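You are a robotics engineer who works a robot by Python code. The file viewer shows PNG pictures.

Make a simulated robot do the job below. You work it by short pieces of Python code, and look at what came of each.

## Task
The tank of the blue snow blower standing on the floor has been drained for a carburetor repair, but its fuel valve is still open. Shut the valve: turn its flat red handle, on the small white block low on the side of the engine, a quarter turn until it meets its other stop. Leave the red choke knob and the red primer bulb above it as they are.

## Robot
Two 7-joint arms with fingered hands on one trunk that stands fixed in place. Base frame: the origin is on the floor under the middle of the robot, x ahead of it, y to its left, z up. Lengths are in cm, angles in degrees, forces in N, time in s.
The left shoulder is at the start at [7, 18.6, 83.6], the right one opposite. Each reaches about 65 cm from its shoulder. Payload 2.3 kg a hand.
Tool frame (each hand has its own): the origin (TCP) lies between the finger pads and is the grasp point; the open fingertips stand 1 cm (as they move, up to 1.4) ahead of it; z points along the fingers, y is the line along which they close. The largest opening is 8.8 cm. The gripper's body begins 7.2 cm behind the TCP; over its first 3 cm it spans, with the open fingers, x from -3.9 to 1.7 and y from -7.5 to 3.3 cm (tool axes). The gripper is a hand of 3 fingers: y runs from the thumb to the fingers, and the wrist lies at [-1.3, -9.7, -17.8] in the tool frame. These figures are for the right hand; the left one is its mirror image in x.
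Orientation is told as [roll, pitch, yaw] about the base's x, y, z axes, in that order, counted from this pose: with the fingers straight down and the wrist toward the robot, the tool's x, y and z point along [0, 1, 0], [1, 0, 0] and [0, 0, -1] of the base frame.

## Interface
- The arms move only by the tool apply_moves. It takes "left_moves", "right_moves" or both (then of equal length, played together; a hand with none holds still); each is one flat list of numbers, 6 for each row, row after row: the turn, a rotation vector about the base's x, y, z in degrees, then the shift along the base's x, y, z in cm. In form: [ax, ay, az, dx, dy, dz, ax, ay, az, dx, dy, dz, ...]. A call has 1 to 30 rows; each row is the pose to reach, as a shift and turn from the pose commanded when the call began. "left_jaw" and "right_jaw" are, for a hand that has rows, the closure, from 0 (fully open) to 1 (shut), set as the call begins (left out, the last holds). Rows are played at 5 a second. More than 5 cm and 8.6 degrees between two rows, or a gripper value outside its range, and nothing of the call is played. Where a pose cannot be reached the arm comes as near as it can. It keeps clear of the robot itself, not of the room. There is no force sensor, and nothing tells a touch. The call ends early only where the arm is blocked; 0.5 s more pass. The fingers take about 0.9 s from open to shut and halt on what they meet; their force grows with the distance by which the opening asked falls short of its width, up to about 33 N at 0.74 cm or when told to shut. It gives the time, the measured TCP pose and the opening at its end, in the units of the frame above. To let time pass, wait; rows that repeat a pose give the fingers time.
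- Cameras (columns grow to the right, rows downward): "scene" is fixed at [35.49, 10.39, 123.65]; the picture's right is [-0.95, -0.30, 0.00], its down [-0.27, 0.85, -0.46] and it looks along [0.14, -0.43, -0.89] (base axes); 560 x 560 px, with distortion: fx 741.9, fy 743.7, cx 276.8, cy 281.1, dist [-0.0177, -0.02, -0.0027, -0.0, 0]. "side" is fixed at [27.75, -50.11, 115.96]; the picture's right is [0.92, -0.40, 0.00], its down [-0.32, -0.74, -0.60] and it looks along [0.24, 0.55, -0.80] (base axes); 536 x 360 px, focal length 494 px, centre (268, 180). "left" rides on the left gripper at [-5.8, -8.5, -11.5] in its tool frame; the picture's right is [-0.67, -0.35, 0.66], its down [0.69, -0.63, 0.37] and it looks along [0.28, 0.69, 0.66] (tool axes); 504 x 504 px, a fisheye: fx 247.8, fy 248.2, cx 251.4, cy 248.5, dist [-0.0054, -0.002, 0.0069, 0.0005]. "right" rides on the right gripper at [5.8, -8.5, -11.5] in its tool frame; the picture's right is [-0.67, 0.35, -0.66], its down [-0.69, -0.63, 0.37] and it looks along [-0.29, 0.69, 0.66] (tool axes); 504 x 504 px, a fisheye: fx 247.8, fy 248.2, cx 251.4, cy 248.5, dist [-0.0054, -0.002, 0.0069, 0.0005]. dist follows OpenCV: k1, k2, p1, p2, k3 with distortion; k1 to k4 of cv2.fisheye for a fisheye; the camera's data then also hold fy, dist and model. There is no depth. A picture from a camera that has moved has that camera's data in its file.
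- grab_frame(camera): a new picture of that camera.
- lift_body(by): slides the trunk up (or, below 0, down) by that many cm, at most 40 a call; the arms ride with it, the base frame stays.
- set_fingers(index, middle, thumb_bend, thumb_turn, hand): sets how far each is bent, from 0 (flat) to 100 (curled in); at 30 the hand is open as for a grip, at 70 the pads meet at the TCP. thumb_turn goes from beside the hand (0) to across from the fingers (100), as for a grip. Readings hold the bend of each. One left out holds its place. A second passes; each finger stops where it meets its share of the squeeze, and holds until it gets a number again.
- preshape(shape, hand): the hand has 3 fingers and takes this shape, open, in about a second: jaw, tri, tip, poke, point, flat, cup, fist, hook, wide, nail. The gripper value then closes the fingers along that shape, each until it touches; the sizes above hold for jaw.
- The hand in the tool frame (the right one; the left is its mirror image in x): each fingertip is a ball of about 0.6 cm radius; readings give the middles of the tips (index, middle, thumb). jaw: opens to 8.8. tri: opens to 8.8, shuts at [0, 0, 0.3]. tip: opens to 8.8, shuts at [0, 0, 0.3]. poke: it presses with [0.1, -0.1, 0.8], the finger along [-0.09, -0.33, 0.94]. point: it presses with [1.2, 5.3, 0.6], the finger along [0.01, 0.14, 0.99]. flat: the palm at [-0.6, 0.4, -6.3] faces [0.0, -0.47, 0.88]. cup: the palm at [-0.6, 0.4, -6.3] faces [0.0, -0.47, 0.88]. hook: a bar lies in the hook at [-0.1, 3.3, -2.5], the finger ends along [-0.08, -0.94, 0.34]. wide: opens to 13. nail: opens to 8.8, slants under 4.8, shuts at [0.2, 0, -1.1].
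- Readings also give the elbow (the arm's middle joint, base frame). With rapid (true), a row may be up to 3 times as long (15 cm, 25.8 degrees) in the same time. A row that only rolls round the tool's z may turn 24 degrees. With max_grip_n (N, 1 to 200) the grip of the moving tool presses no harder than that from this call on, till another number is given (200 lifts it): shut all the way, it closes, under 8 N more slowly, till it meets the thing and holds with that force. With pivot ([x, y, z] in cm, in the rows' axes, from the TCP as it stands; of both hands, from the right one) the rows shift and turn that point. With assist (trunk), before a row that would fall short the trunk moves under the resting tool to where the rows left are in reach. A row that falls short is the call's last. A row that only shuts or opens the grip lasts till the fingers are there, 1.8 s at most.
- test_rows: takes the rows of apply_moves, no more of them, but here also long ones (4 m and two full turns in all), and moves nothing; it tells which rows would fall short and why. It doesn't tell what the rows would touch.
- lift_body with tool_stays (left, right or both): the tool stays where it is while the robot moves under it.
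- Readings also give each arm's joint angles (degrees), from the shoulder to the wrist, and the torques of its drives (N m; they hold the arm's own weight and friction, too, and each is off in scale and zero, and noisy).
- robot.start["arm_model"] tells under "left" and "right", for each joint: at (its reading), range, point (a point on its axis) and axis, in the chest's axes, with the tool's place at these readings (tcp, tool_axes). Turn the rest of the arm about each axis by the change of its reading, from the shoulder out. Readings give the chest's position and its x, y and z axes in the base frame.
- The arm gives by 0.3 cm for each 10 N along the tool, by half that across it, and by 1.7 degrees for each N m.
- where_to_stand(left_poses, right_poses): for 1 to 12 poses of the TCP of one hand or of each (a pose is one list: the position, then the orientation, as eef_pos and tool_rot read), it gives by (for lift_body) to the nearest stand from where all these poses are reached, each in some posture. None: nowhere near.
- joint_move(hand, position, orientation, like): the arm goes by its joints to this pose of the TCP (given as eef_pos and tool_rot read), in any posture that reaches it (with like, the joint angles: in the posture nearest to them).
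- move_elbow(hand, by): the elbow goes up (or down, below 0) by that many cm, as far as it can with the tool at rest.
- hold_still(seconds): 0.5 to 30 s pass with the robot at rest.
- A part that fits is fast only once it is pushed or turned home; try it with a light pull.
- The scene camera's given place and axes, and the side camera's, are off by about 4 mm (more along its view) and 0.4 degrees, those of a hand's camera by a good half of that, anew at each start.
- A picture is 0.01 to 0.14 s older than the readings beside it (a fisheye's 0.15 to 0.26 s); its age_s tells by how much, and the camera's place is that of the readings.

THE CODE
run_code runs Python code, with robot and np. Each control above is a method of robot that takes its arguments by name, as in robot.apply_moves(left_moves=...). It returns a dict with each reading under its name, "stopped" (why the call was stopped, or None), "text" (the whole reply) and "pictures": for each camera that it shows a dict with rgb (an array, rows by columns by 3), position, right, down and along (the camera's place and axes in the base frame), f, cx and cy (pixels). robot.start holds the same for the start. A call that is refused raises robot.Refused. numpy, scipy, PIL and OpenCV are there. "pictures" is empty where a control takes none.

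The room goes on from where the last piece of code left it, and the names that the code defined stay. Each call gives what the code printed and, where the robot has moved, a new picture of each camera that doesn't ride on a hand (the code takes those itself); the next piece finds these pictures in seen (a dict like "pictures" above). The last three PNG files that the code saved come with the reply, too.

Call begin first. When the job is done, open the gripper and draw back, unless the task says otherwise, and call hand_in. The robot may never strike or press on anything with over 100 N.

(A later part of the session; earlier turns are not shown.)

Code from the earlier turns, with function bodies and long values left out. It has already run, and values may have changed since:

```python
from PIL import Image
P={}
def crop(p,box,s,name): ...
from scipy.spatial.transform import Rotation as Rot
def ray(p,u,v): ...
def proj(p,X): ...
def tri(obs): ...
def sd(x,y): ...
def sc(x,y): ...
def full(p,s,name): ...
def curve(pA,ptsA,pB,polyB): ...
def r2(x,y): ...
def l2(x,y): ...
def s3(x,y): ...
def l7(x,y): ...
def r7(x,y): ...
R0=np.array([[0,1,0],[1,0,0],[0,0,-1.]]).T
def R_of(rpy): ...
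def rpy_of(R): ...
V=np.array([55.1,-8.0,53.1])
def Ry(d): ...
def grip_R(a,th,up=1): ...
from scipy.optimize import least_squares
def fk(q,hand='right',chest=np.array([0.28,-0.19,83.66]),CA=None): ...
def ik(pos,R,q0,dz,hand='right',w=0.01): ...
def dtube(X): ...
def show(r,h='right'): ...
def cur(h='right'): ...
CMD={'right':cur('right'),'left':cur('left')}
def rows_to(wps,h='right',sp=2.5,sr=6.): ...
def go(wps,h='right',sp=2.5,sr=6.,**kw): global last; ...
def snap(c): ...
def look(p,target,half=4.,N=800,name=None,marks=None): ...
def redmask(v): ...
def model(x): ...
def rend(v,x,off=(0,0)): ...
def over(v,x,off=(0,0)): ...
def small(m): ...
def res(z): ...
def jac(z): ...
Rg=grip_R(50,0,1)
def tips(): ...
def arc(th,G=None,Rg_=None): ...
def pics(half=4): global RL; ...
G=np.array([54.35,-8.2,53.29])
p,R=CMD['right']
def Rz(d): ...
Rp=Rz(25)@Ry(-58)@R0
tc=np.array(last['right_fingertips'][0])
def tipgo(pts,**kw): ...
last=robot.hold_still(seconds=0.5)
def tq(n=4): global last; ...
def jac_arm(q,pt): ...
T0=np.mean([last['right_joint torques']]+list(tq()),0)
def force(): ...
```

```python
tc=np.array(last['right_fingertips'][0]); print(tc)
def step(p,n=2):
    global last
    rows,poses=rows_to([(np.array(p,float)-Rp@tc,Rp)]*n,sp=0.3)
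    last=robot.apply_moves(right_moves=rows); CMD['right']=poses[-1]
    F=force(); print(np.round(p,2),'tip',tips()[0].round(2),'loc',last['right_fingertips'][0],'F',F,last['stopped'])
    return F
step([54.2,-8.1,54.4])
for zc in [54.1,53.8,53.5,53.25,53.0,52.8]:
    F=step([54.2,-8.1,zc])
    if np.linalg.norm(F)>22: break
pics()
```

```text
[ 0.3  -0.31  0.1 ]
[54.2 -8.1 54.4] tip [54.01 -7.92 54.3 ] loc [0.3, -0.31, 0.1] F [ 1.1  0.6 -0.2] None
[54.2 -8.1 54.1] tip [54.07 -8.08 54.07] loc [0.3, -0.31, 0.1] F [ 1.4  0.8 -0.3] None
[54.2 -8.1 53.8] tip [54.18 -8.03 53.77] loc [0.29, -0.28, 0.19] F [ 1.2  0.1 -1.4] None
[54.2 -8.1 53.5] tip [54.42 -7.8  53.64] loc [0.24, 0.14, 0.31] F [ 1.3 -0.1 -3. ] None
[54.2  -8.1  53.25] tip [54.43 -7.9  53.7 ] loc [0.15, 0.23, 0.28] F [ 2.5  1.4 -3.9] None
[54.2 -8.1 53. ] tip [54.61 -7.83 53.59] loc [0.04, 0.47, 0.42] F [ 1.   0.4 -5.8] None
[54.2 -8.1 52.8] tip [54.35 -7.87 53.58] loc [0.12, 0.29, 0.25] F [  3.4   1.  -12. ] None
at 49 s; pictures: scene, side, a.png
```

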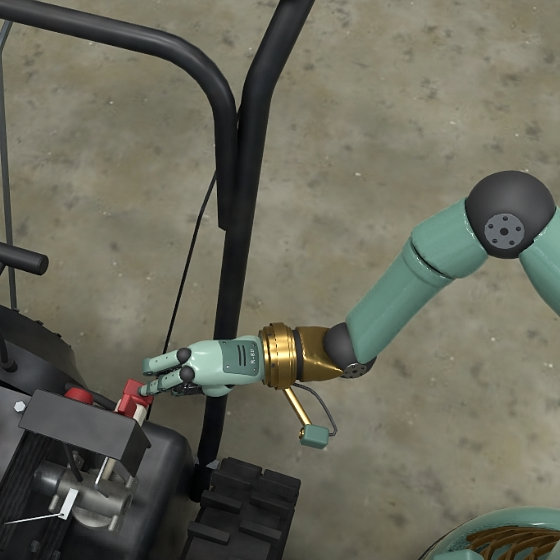

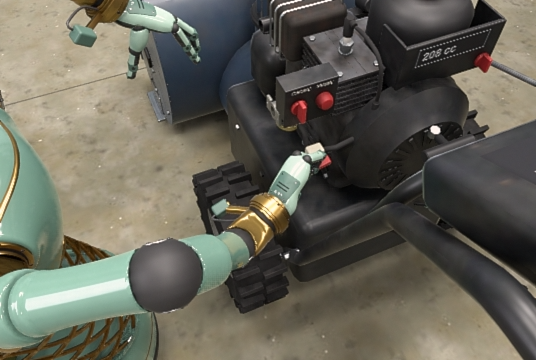

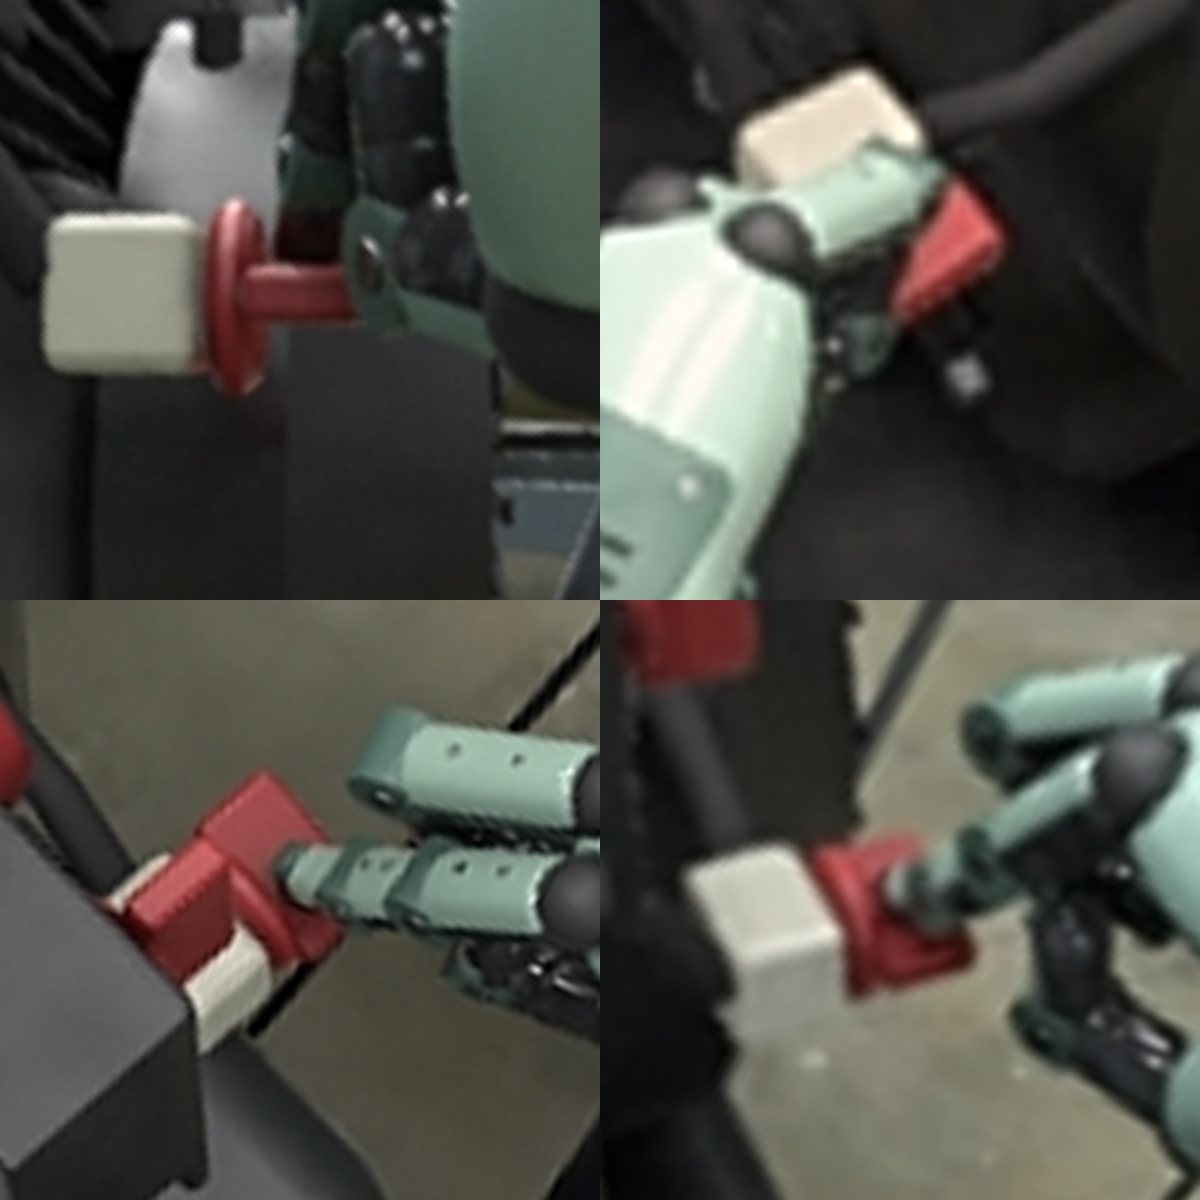

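```python
for xc,zc in [(54.1,52.6),(54.05,52.4),(54.05,52.2)]:
    F=step([xc,-8.15,zc])
    if np.linalg.norm(F)>22: break
pics()
```

```text
[54.1  -8.15 52.6 ] tip [54.26 -7.89 53.44] loc [0.23, 0.2, 0.29] F [  1.1  -0.2 -13.8] None
[54.05 -8.15 52.4 ] tip [53.44 -8.08 51.93] loc [0.4, -0.73, 0.05] F [-1.1 -1.4  1.2] None
[54.05 -8.15 52.2 ] tip [53.91 -8.08 52.21] loc [0.19, -0.2, 0.17] F [ 3.6 -0.1  1.6] None
at 52 s; pictures: scene, side, a.png
```

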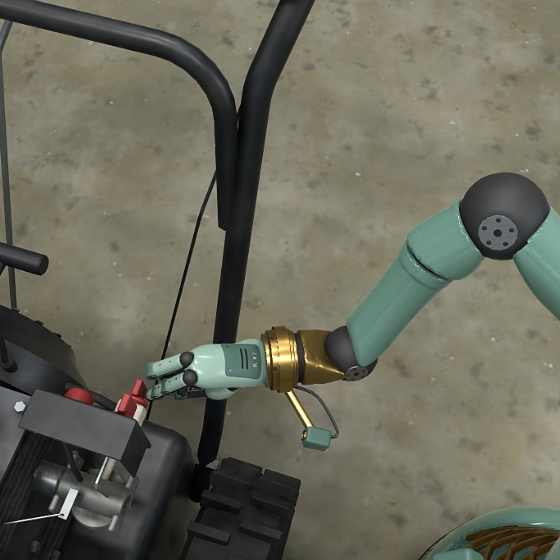

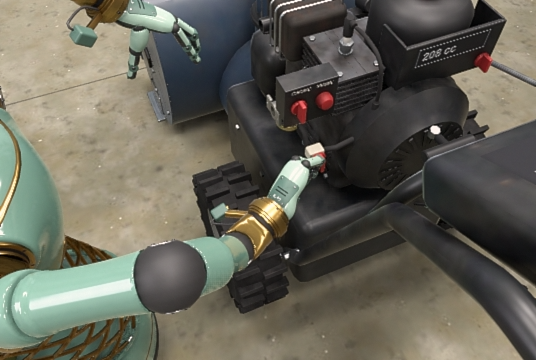

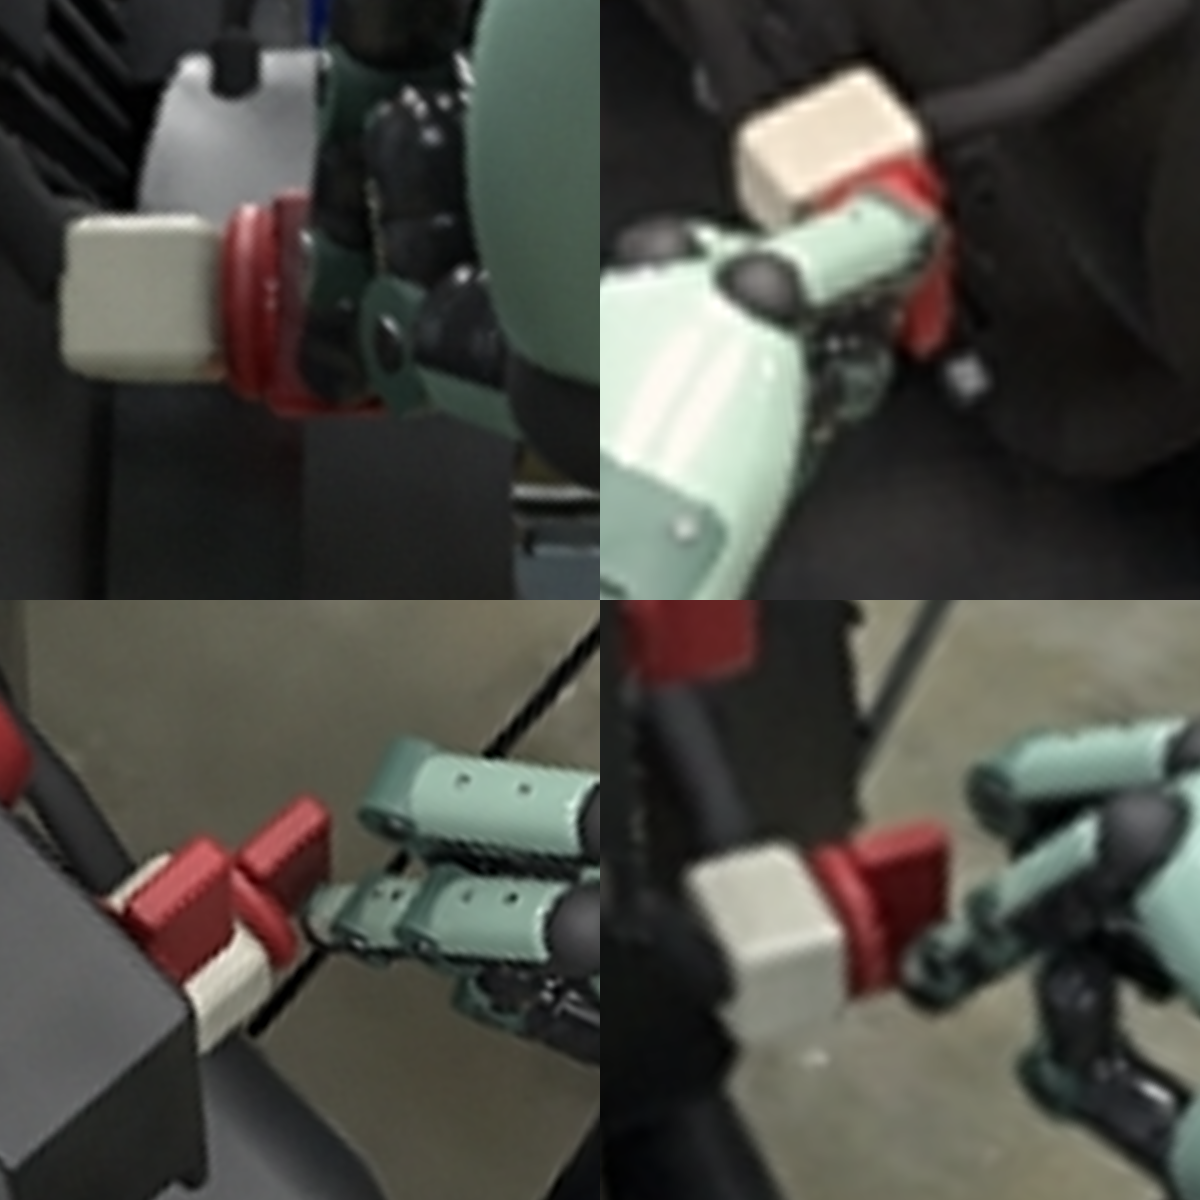

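```python
step([53.2,-8.15,52.2])
Rp=Rz(25)@Ry(-82)@R0
print(robot.test_rows(right_moves=rows_to([(np.array([53.2,-8.15,52.3])-Rp@tc,Rp),(np.array([55.5,-8.15,52.3])-Rp@tc,Rp)],sr=3)[0])['text'])
tipgo([[53.2,-8.15,52.3]],sr=3)
last=robot.hold_still(seconds=0.5); print(tips().round(2)); T0=np.array(last['right_joint torques']); pics()
```

```text
[53.2  -8.15 52.2 ] tip [53.32 -7.97 52.37] loc [0.14, 0.11, 0.26] F [-2.3 -1.   0.1] None
every row is in reach
right fingertips at the last pose, as now bent (base frame): [[55.6, -8.0, 52.6], [52.1, -10.8, 52.8], [52.1, -9.3, 52.8]]
t 55.1 stopped None
   eef_pos [53.1, -8.25, 52.67]
   tool_rot [1.2, -81.9, 23.6]
   width 0.02
   bend [71.0, 93.0, 100.0, 100.0]
   fingertips [[0.14, 0.11, 0.26], [-0.78, -0.3, -4.02], [0.45, -0.31, -3.39]]
   joint angles [100.7, 21.1, 26.0, 94.5, -47.2, 93.6, -17.0]
   joint torques [8.61, -0.34, 1.92, -0.81, -0.16, 0.56, 0.03]
   elbow [28.89, -25.76, 63.48]
   err [-0.18  0.2   0.05] [ 0.1  0.2 -0.2]
[[ 53.28  -8.    52.75]
 [ 49.76 -10.63  52.95]
 [ 49.81  -9.25  52.85]]
at 56 s; pictures: scene, side, a.png
```

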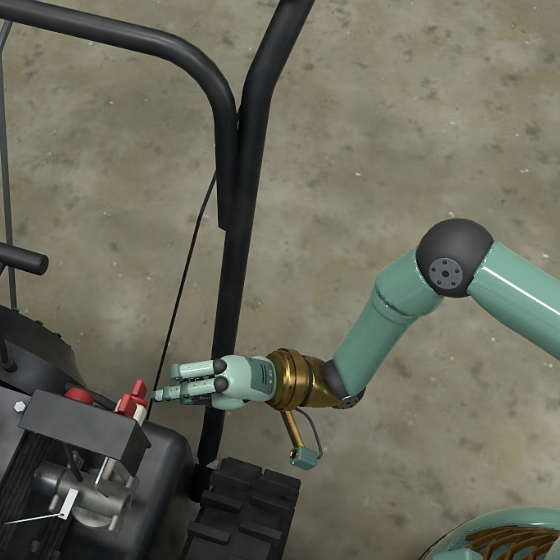

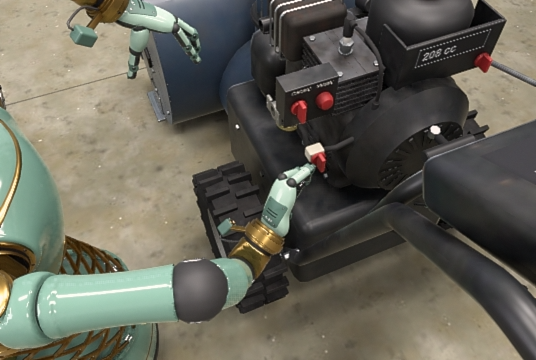

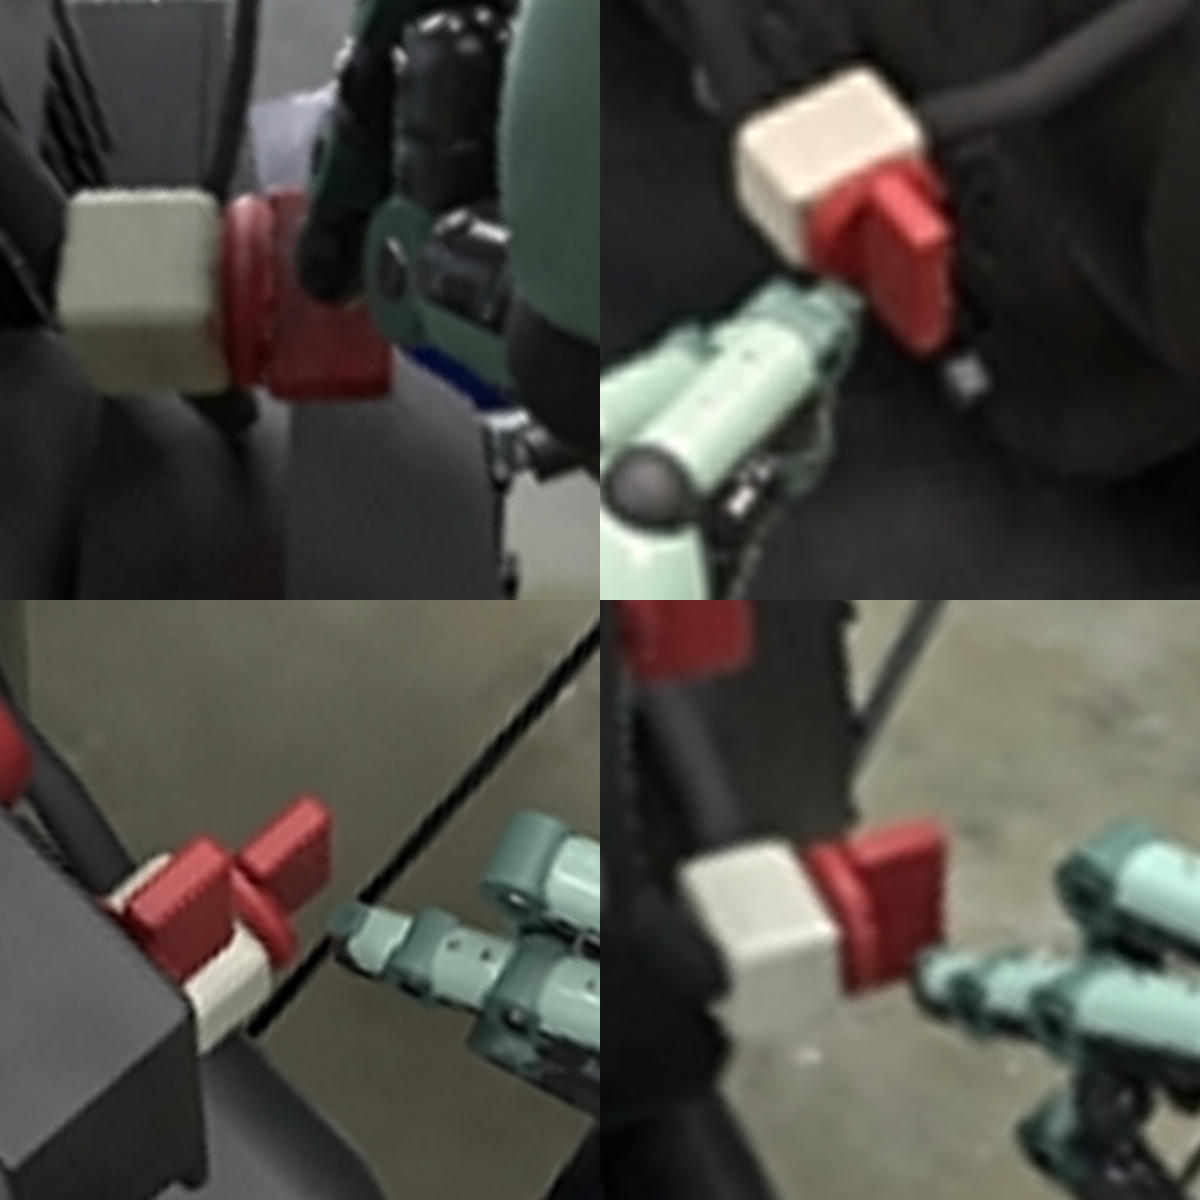

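```python
B={c:snap(c) for c in ['scene','side']}
tc=np.array(last['right_fingertips'][0])
step([53.6,-8.15,52.25])
for xc in [54.0,54.3,54.55,54.8,55.0,55.2,55.4]:
    F=step([xc,-8.15,52.25])
    if np.linalg.norm(F)>12 or tips()[0][2]<51.8: break
pics()
A={c:snap(c) for c in ['scene','side']}
Image.fromarray(np.vstack([np.hstack([look(D[c],V,half=3,N=500)['rgb'] for D in (B,A)]) for c in ['scene','side']])).save('b.png')
```

```text
[53.6  -8.15 52.25] tip [53.47 -8.   52.22] loc [0.14, 0.11, 0.26] F [-0.7 -0.1 -0.3] None
[54.   -8.15 52.25] tip [53.82 -8.14 52.21] loc [0.14, 0.11, 0.26] F [-2.8 -1.4 -0.7] None
[54.3  -8.15 52.25] tip [54.   -8.02 52.22] loc [0.16, 0.05, 0.29] F [ 2.9  0.2 -1.5] None
[54.55 -8.15 52.25] tip [53.85 -8.11 52.19] loc [0.21, -0.11, 0.22] F [ 7.   0.2 -2.6] None
[54.8  -8.15 52.25] tip [54.1  -8.02 51.96] loc [0.18, -0.19, 0.25] F [11.4  0.2 -2.5] None
[55.   -8.15 52.25] tip [54.09 -8.03 52.01] loc [0.18, -0.19, 0.25] F [17.6  0.2 -2.2] None
at 61 s; pictures: scene, side, a.png, b.png
```

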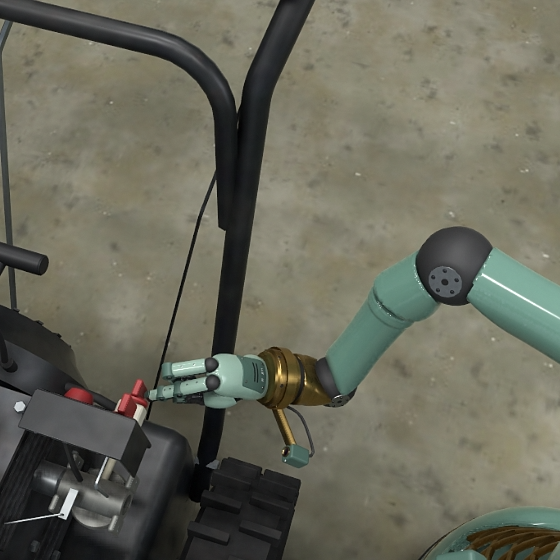

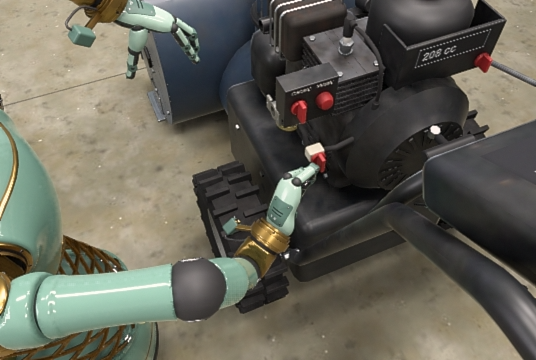

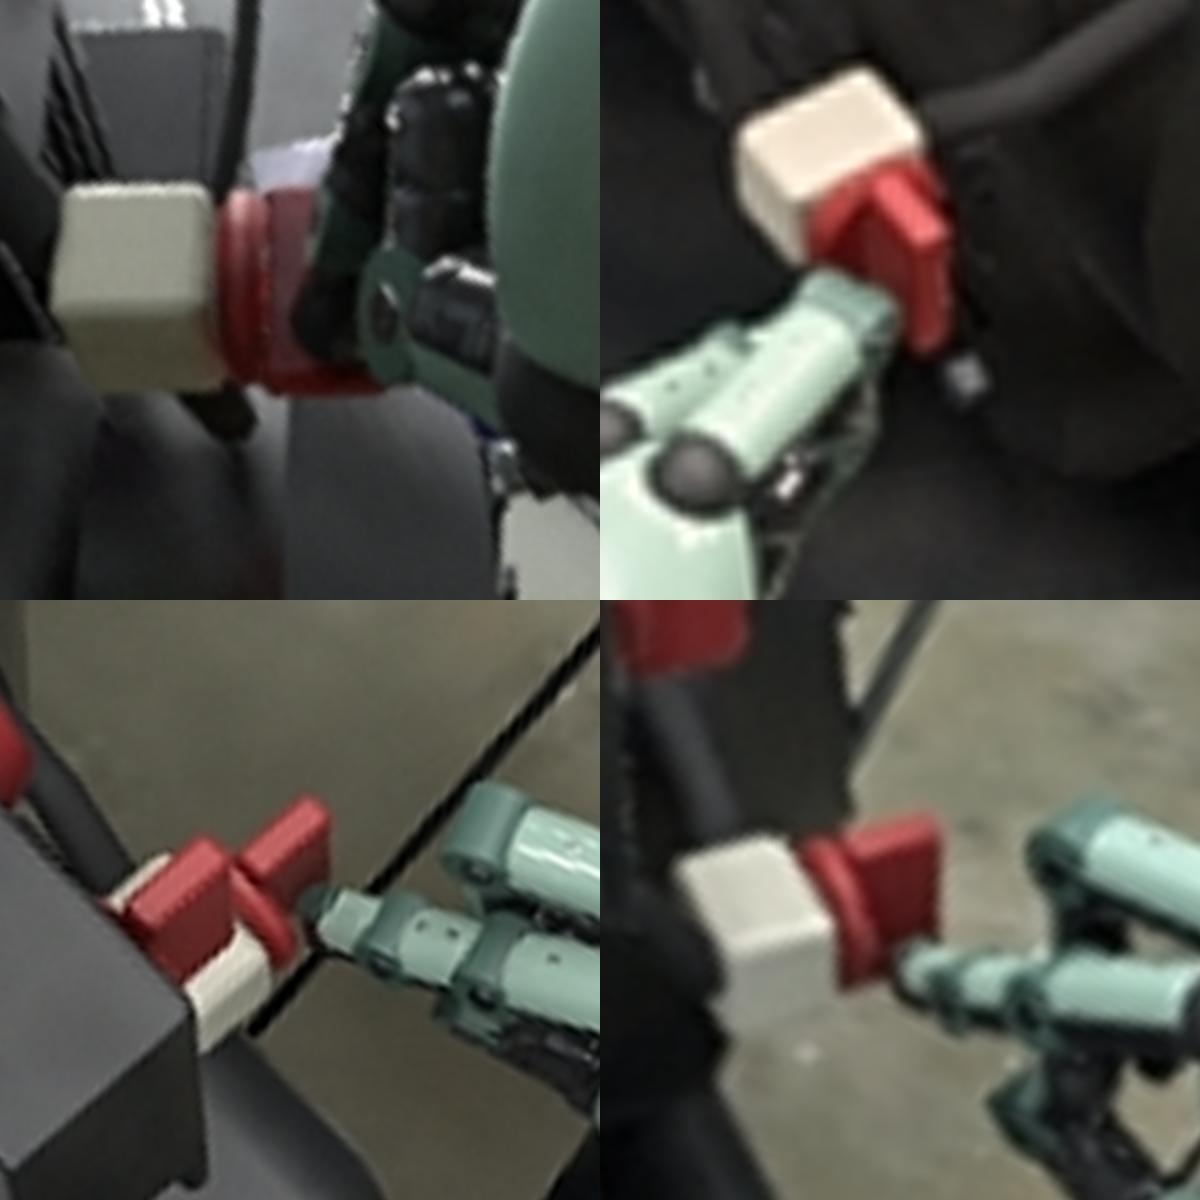

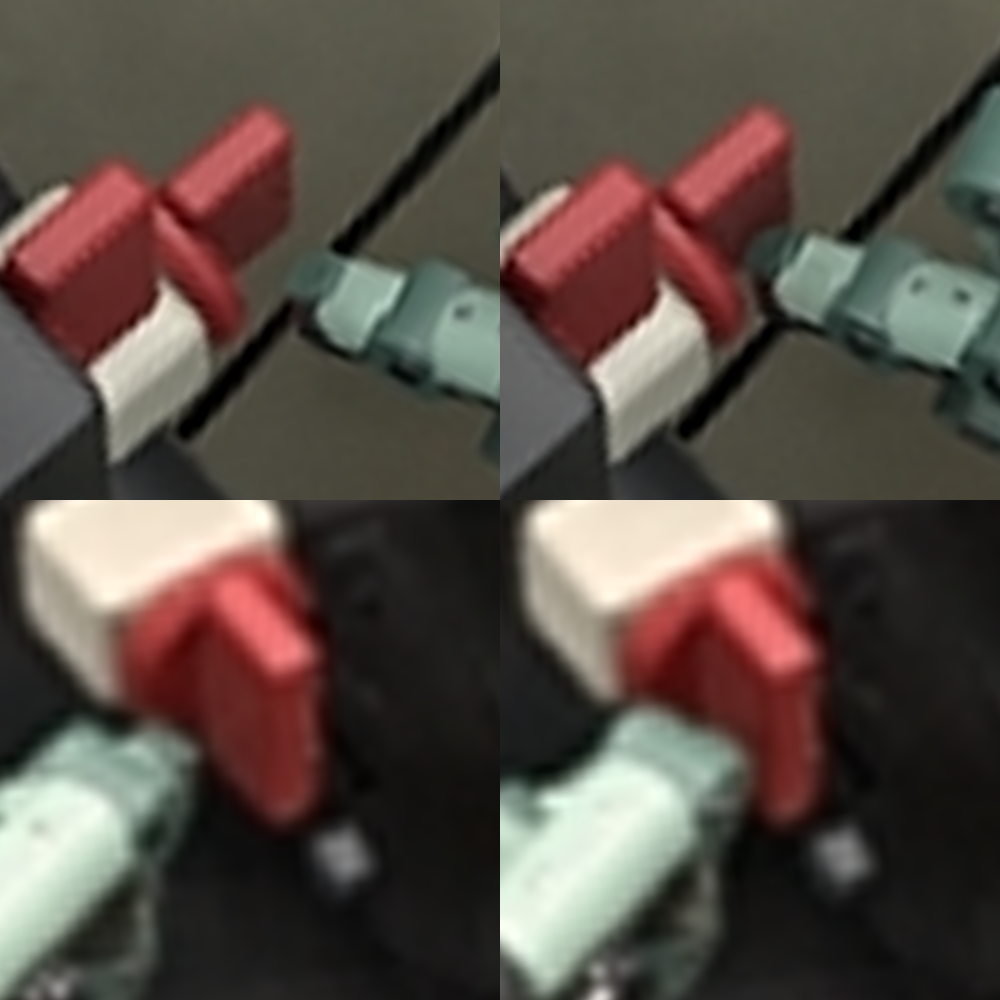

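```python
step([53.0,-8.15,52.25])
tipgo([[48,-11,54]],sp=1.5)
last=robot.hold_still(seconds=0.5)
E={c:snap(c) for c in ['scene','side','right','left']}
xm=np.r_[55.05,-7.83,53.27,0,0,1.42,.83,.3,1.25,.3]
def redness(v):
    a=v['rgb'].astype(np.float32); return np.clip((a[...,0]-np.maximum(a[...,1],a[...,2])-8)/30,0,1)
out=[]
for nm,D in [('start',P),('end',E)]:
    v=look(D['side'],V+[0,1,0]); m=redness(v); m[:200]=0; m[650:]=0; m[:,:200]=0; m[:,650:]=0; ms=small(m)
    def rs(z):
        x=xm.copy(); x[4]=z[0]; x[5:9]+=z[3]; return (small(rend(v,x,z[1:3]*100)/255.)-ms).ravel()
    h=np.array([1,.03,.03,.02])
    s=least_squares(rs,[0 if nm=='start' else -85,.2,-.2,0.05],lambda z:np.stack([(rs(z+np.eye(4)[i]*h[i])-rs(z-np.eye(4)[i]*h[i]))/(2*h[i]) for i in range(4)],1),max_nfev=20)
    print(nm,s.x.round(2),round(s.cost,1)); x=xm.copy(); x[4]=s.x[0]; out.append(over(v,x,s.x[1:3]*100))
Image.fromarray(np.hstack(out)).save('b.png')
look(E['right'],V+[0,0.5,0],half=3,name='a.png')
```

```text
[53.   -8.15 52.25] tip [52.82 -8.06 51.99] loc [0.15, 0.0, 0.28] F [-0.4 -0.2  0. ] None
t 64.0 stopped None
   eef_pos [47.56, -11.17, 53.93]
   tool_rot [1.1, -82.1, 23.7]
   width 0.02
   bend [71.0, 93.0, 100.0, 100.0]
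   fingertips [[0.15, 0.0, 0.28], [-0.78, -0.3, -4.02], [0.45, -0.31, -3.39]]
   joint angles [108.3, 30.0, 19.7, 114.0, -54.2, 101.1, -23.5]
   joint torques [7.04, -0.53, 1.85, -0.5, -0.18, 0.48, 0.06]
   elbow [27.07, -29.2, 65.92]
   err [-0.25  0.07  0.  ] [ 0.2 -0.  -0.2]
start [-0.61  0.22 -0.52  0.17] 7.4
end [-86.9    0.23  -0.5    0.16] 7.6
at 65 s; pictures: scene, side, b.png, a.png
```

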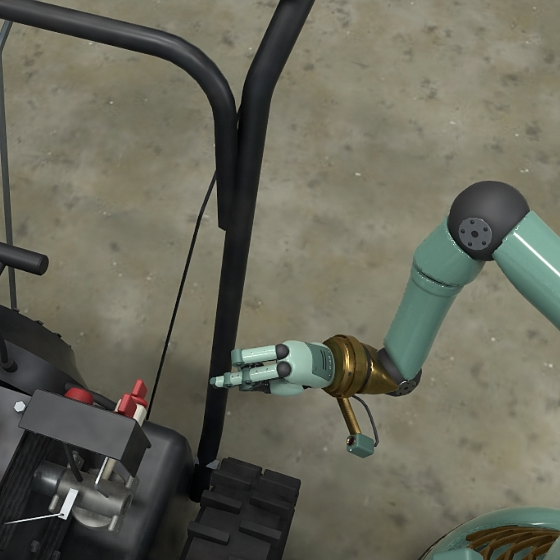

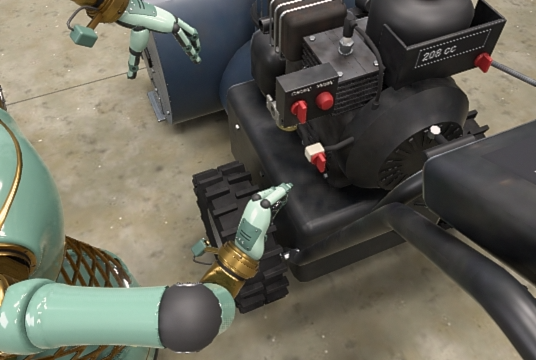

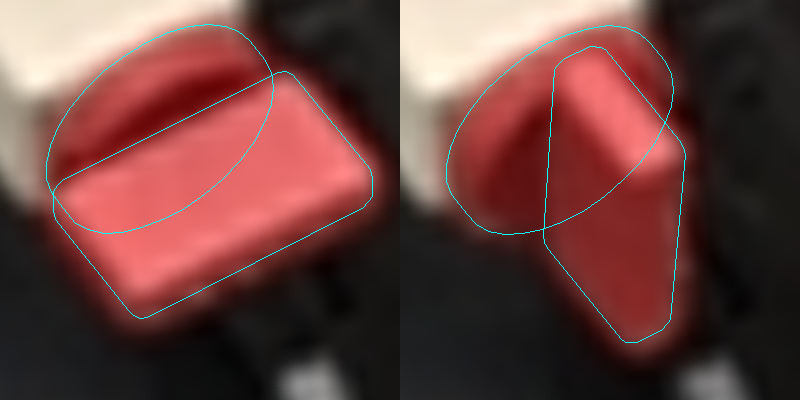

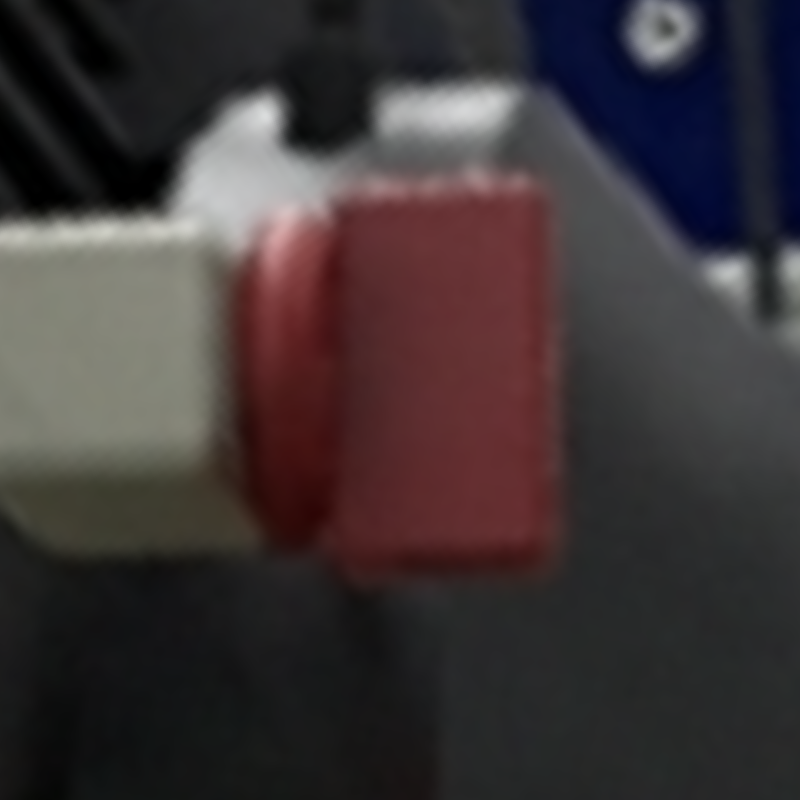

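```python
tipgo([[52.8,-8.2,51.95]],sp=1.5)
step([53.6,-8.2,51.95])
last=robot.hold_still(seconds=0.5); T0=np.array(last['right_joint torques'])
for xc in [54.0,54.3,54.5]:
    F=step([xc,-8.2,51.95])
pics()
```

```text
t 65.7 stopped None
   eef_pos [52.43, -8.32, 51.8]
   tool_rot [1.3, -82.1, 23.4]
   width 0.02
   bend [71.0, 93.0, 100.0, 100.0]
   fingertips [[0.15, 0.0, 0.28], [-0.78, -0.3, -4.02], [0.45, -0.31, -3.39]]
   joint angles [99.7, 21.6, 26.3, 95.4, -48.3, 94.9, -18.1]
   joint torques [9.2, -0.03, 1.62, -0.43, -0.07, 0.48, -0.03]
   elbow [28.51, -26.35, 62.89]
   err [-0.18  0.12 -0.08] [ 0.2 -0.  -0.3]
[53.6  -8.2  51.95] tip [53.46 -8.05 51.82] loc [0.15, 0.0, 0.28] F [0.1 0.1 0. ] None
[54.   -8.2  51.95] tip [53.91 -8.11 51.68] loc [0.15, 0.0, 0.28] F [-0.4  0.1 -0.4] None
[54.3  -8.2  51.95] tip [53.96 -8.15 51.74] loc [0.13, -0.06, 0.2] F [ 3.9  1.1 -0.9] None
[54.5  -8.2  51.95] tip [53.96 -8.13 51.78] loc [0.13, -0.06, 0.2] F [ 7.6 -0.6 -2.5] None
at 70 s; pictures: scene, side, a.png
```

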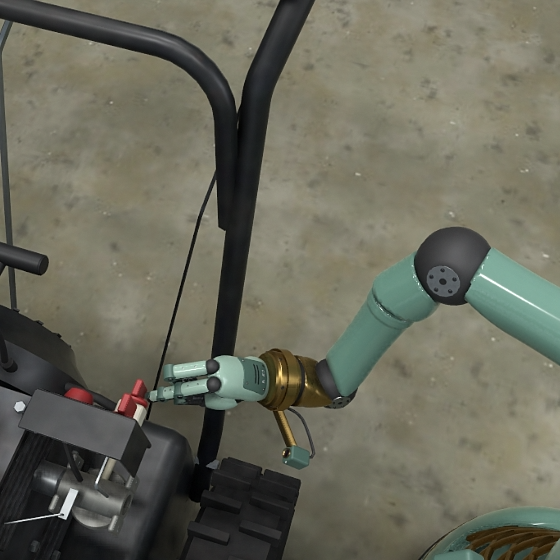

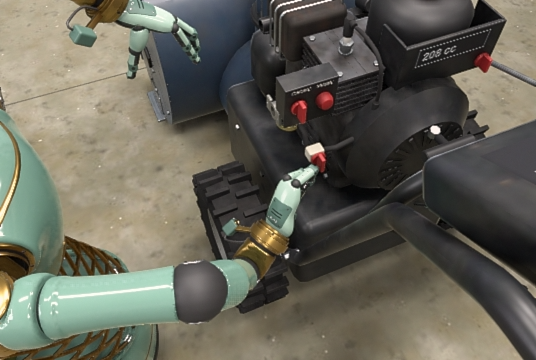

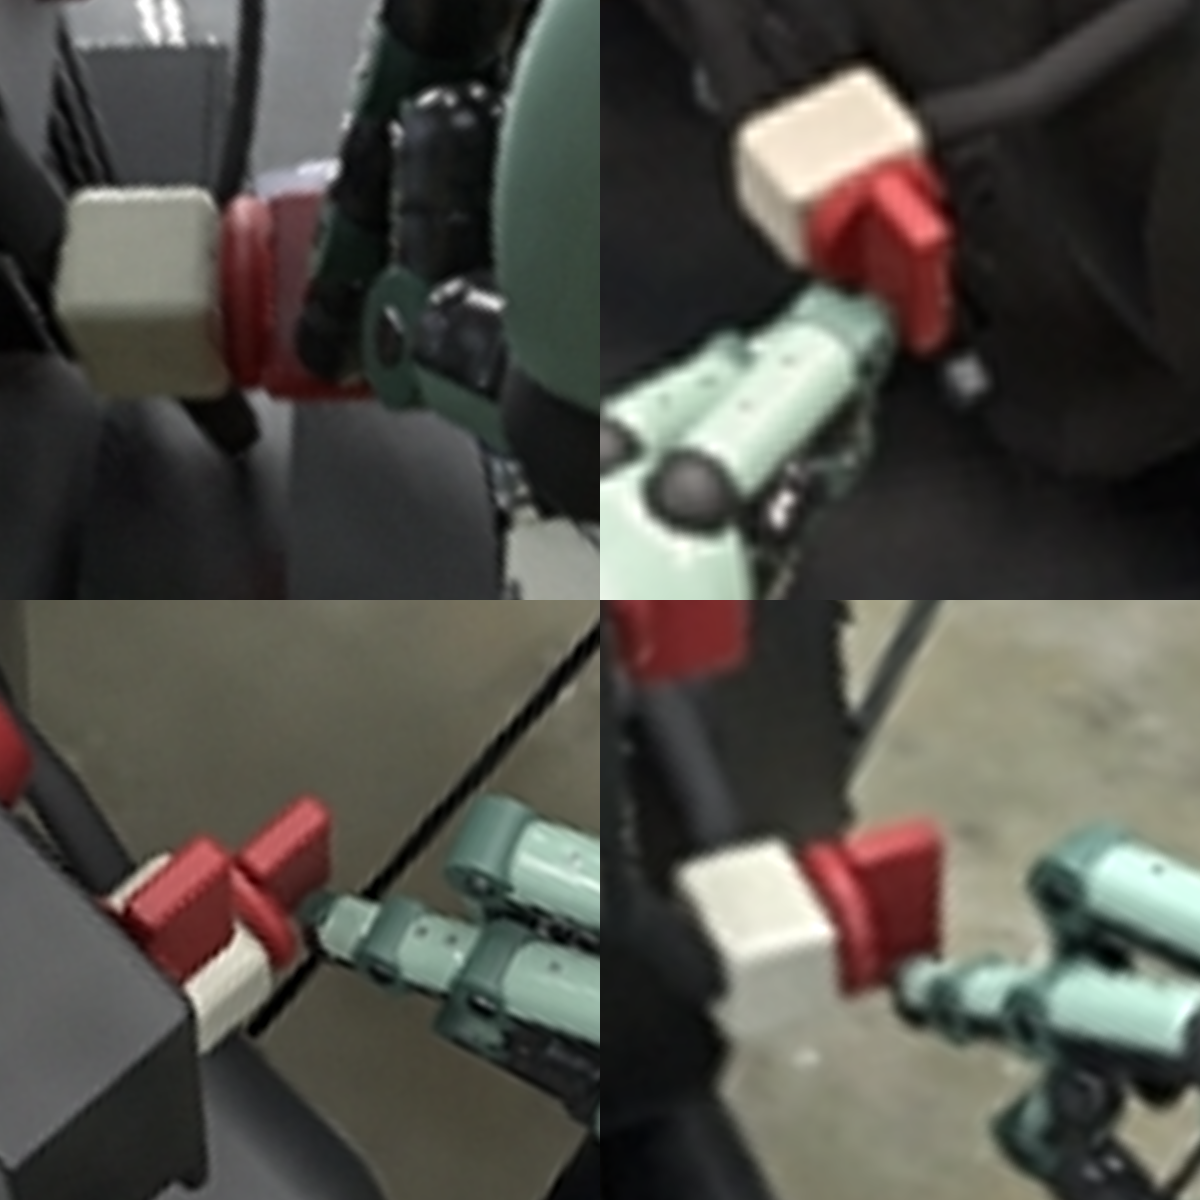

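```python
for xc in [54.7,54.9,55.05,55.2,55.3]:
    F=step([xc,-8.2,51.97])
    if np.linalg.norm(F)>20.5: break
pics()
A={c:snap(c) for c in ['scene','side']}
Image.fromarray(np.vstack([np.hstack([look(D[c],V,half=3,N=500)['rgb'] for D in (E,A)]) for c in ['scene','side']])).save('b.png')
```

```text
[54.7  -8.2  51.97] tip [54.03 -8.08 51.69] loc [0.2, -0.24, 0.21] F [12.   0.6 -3.3] None
[54.9  -8.2  51.97] tip [54.03 -8.09 51.69] loc [0.2, -0.24, 0.21] F [16.1  0.2 -2.7] None
[55.05 -8.2  51.97] tip [54.   -8.08 51.79] loc [0.2, -0.24, 0.21] F [19.2 -0.7 -2.1] None
[55.2  -8.2  51.97] tip [54.   -8.08 51.79] loc [0.2, -0.24, 0.21] F [24.5  0.5 -2.1] None
at 73 s; pictures: scene, side, a.png, b.png
```

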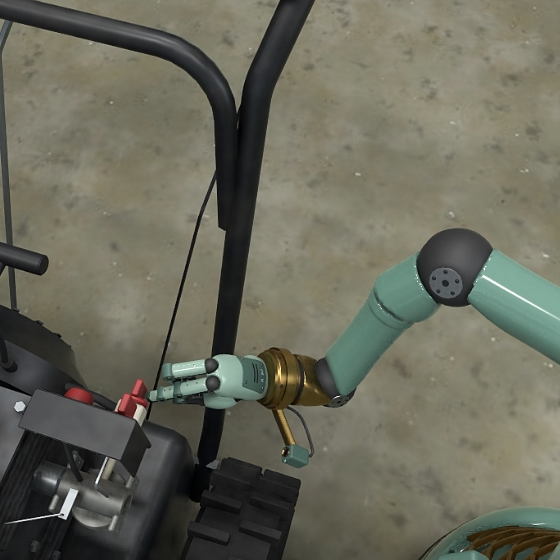

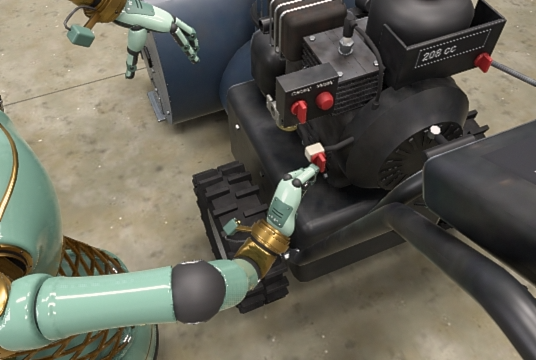

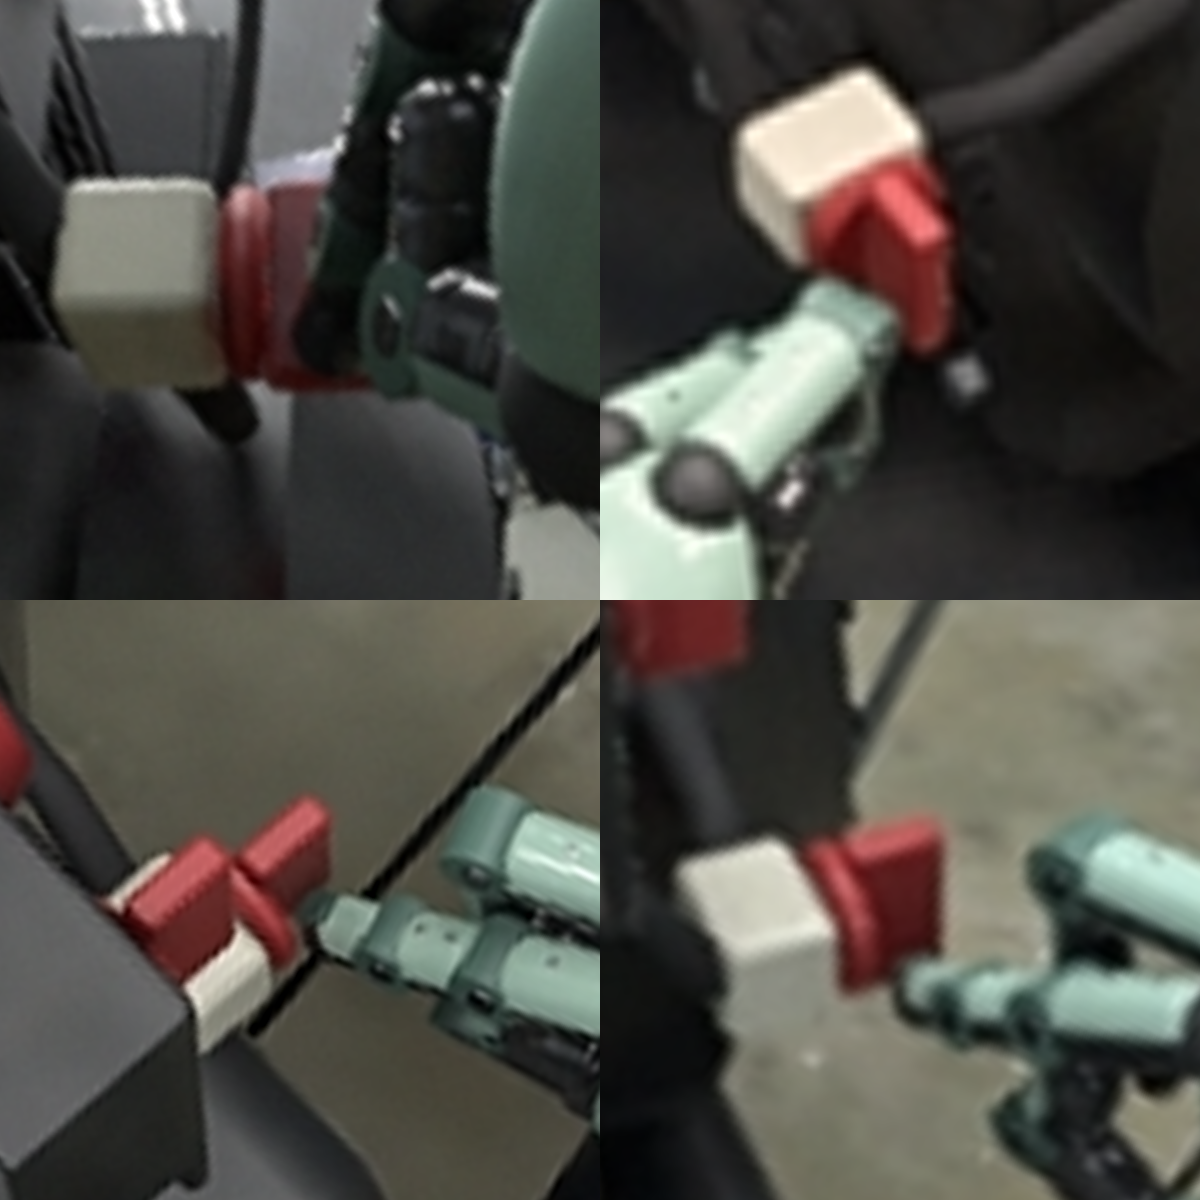

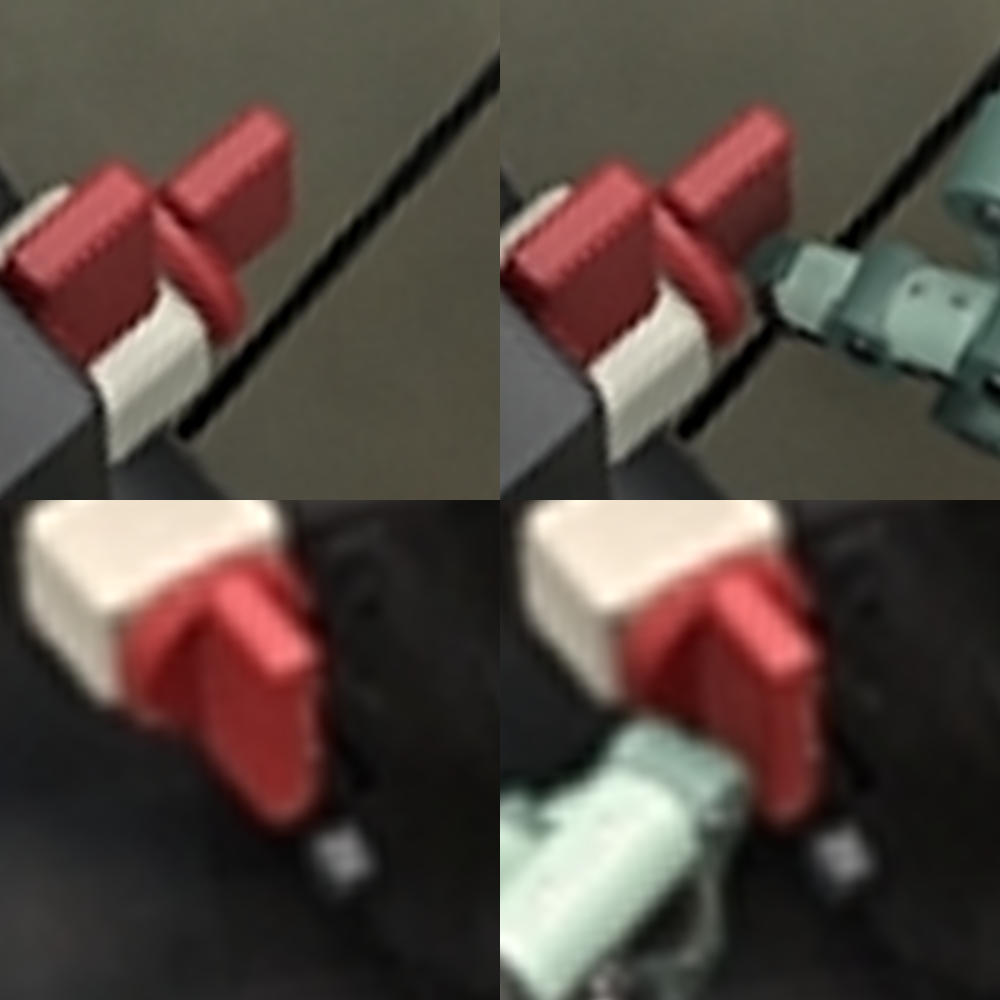

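```python
step([53.0,-8.2,51.97])
tipgo([[47,-11,54],[42,-16,55]],sp=2)
last=robot.preshape(shape='jaw',hand='right')
go([CMD['right']]*2,right_jaw=0.0,max_grip_n=200)
last=robot.hold_still(seconds=2); print(tips().round(1))
Z={c:snap(c) for c in ['scene','side','right']}
Image.fromarray(np.vstack([np.hstack([look(D[c],[56,-5,59],half=10,N=600)['rgb'] for D in (P,Z)]) for c in ['side','scene']])).save('a.png')
look(Z['right'],[55,-6,58],half=8,name='b.png')
```

```text
[53.   -8.2  51.97] tip [52.75 -8.01 51.72] loc [0.19, 0.02, 0.27] F [0.3 0.3 0.2] None
t 77.2 stopped None
   eef_pos [41.63, -16.23, 54.73]
   tool_rot [1.3, -81.9, 23.4]
   width 0.02
   bend [72.0, 93.0, 100.0, 100.0]
   fingertips [[0.29, -0.33, 0.05], [-0.78, -0.3, -4.02], [0.45, -0.31, -3.39]]
   joint angles [115.4, 50.6, 10.1, 128.1, -73.4, 97.7, -29.0]
   joint torques [5.2, -1.25, 2.0, 0.07, -0.23, 0.54, 0.05]
   elbow [21.46, -35.86, 65.6]
   err [-0.18  0.01 -0.2 ] [ 0.1  0.2 -0.3]
t 78.6 stopped None
   eef_pos [41.65, -16.2, 54.71]
   tool_rot [1.4, -82.0, 23.2]
   width 8.75
   bend [30.0, 30.0, 30.0, 97.0]
   fingertips [[0.51, 5.02, 0.24], [-0.89, 5.03, 0.36], [0.01, -5.11, 0.17]]
   joint angles [115.2, 50.5, 10.2, 128.0, -73.4, 97.8, -29.0]
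   joint torques [5.69, -0.84, 1.59, 0.18, -0.22, 0.46, 0.03]
   elbow [21.46, -35.86, 65.6]
   err [-0.16  0.04 -0.22] [ 0.2  0.1 -0.4]
[[ 42.3 -15.4  59.6]
 [ 43.  -16.6  59.6]
 [ 41.1 -16.4  49.6]]
at 81 s; pictures: scene, side, a.png, b.png
```

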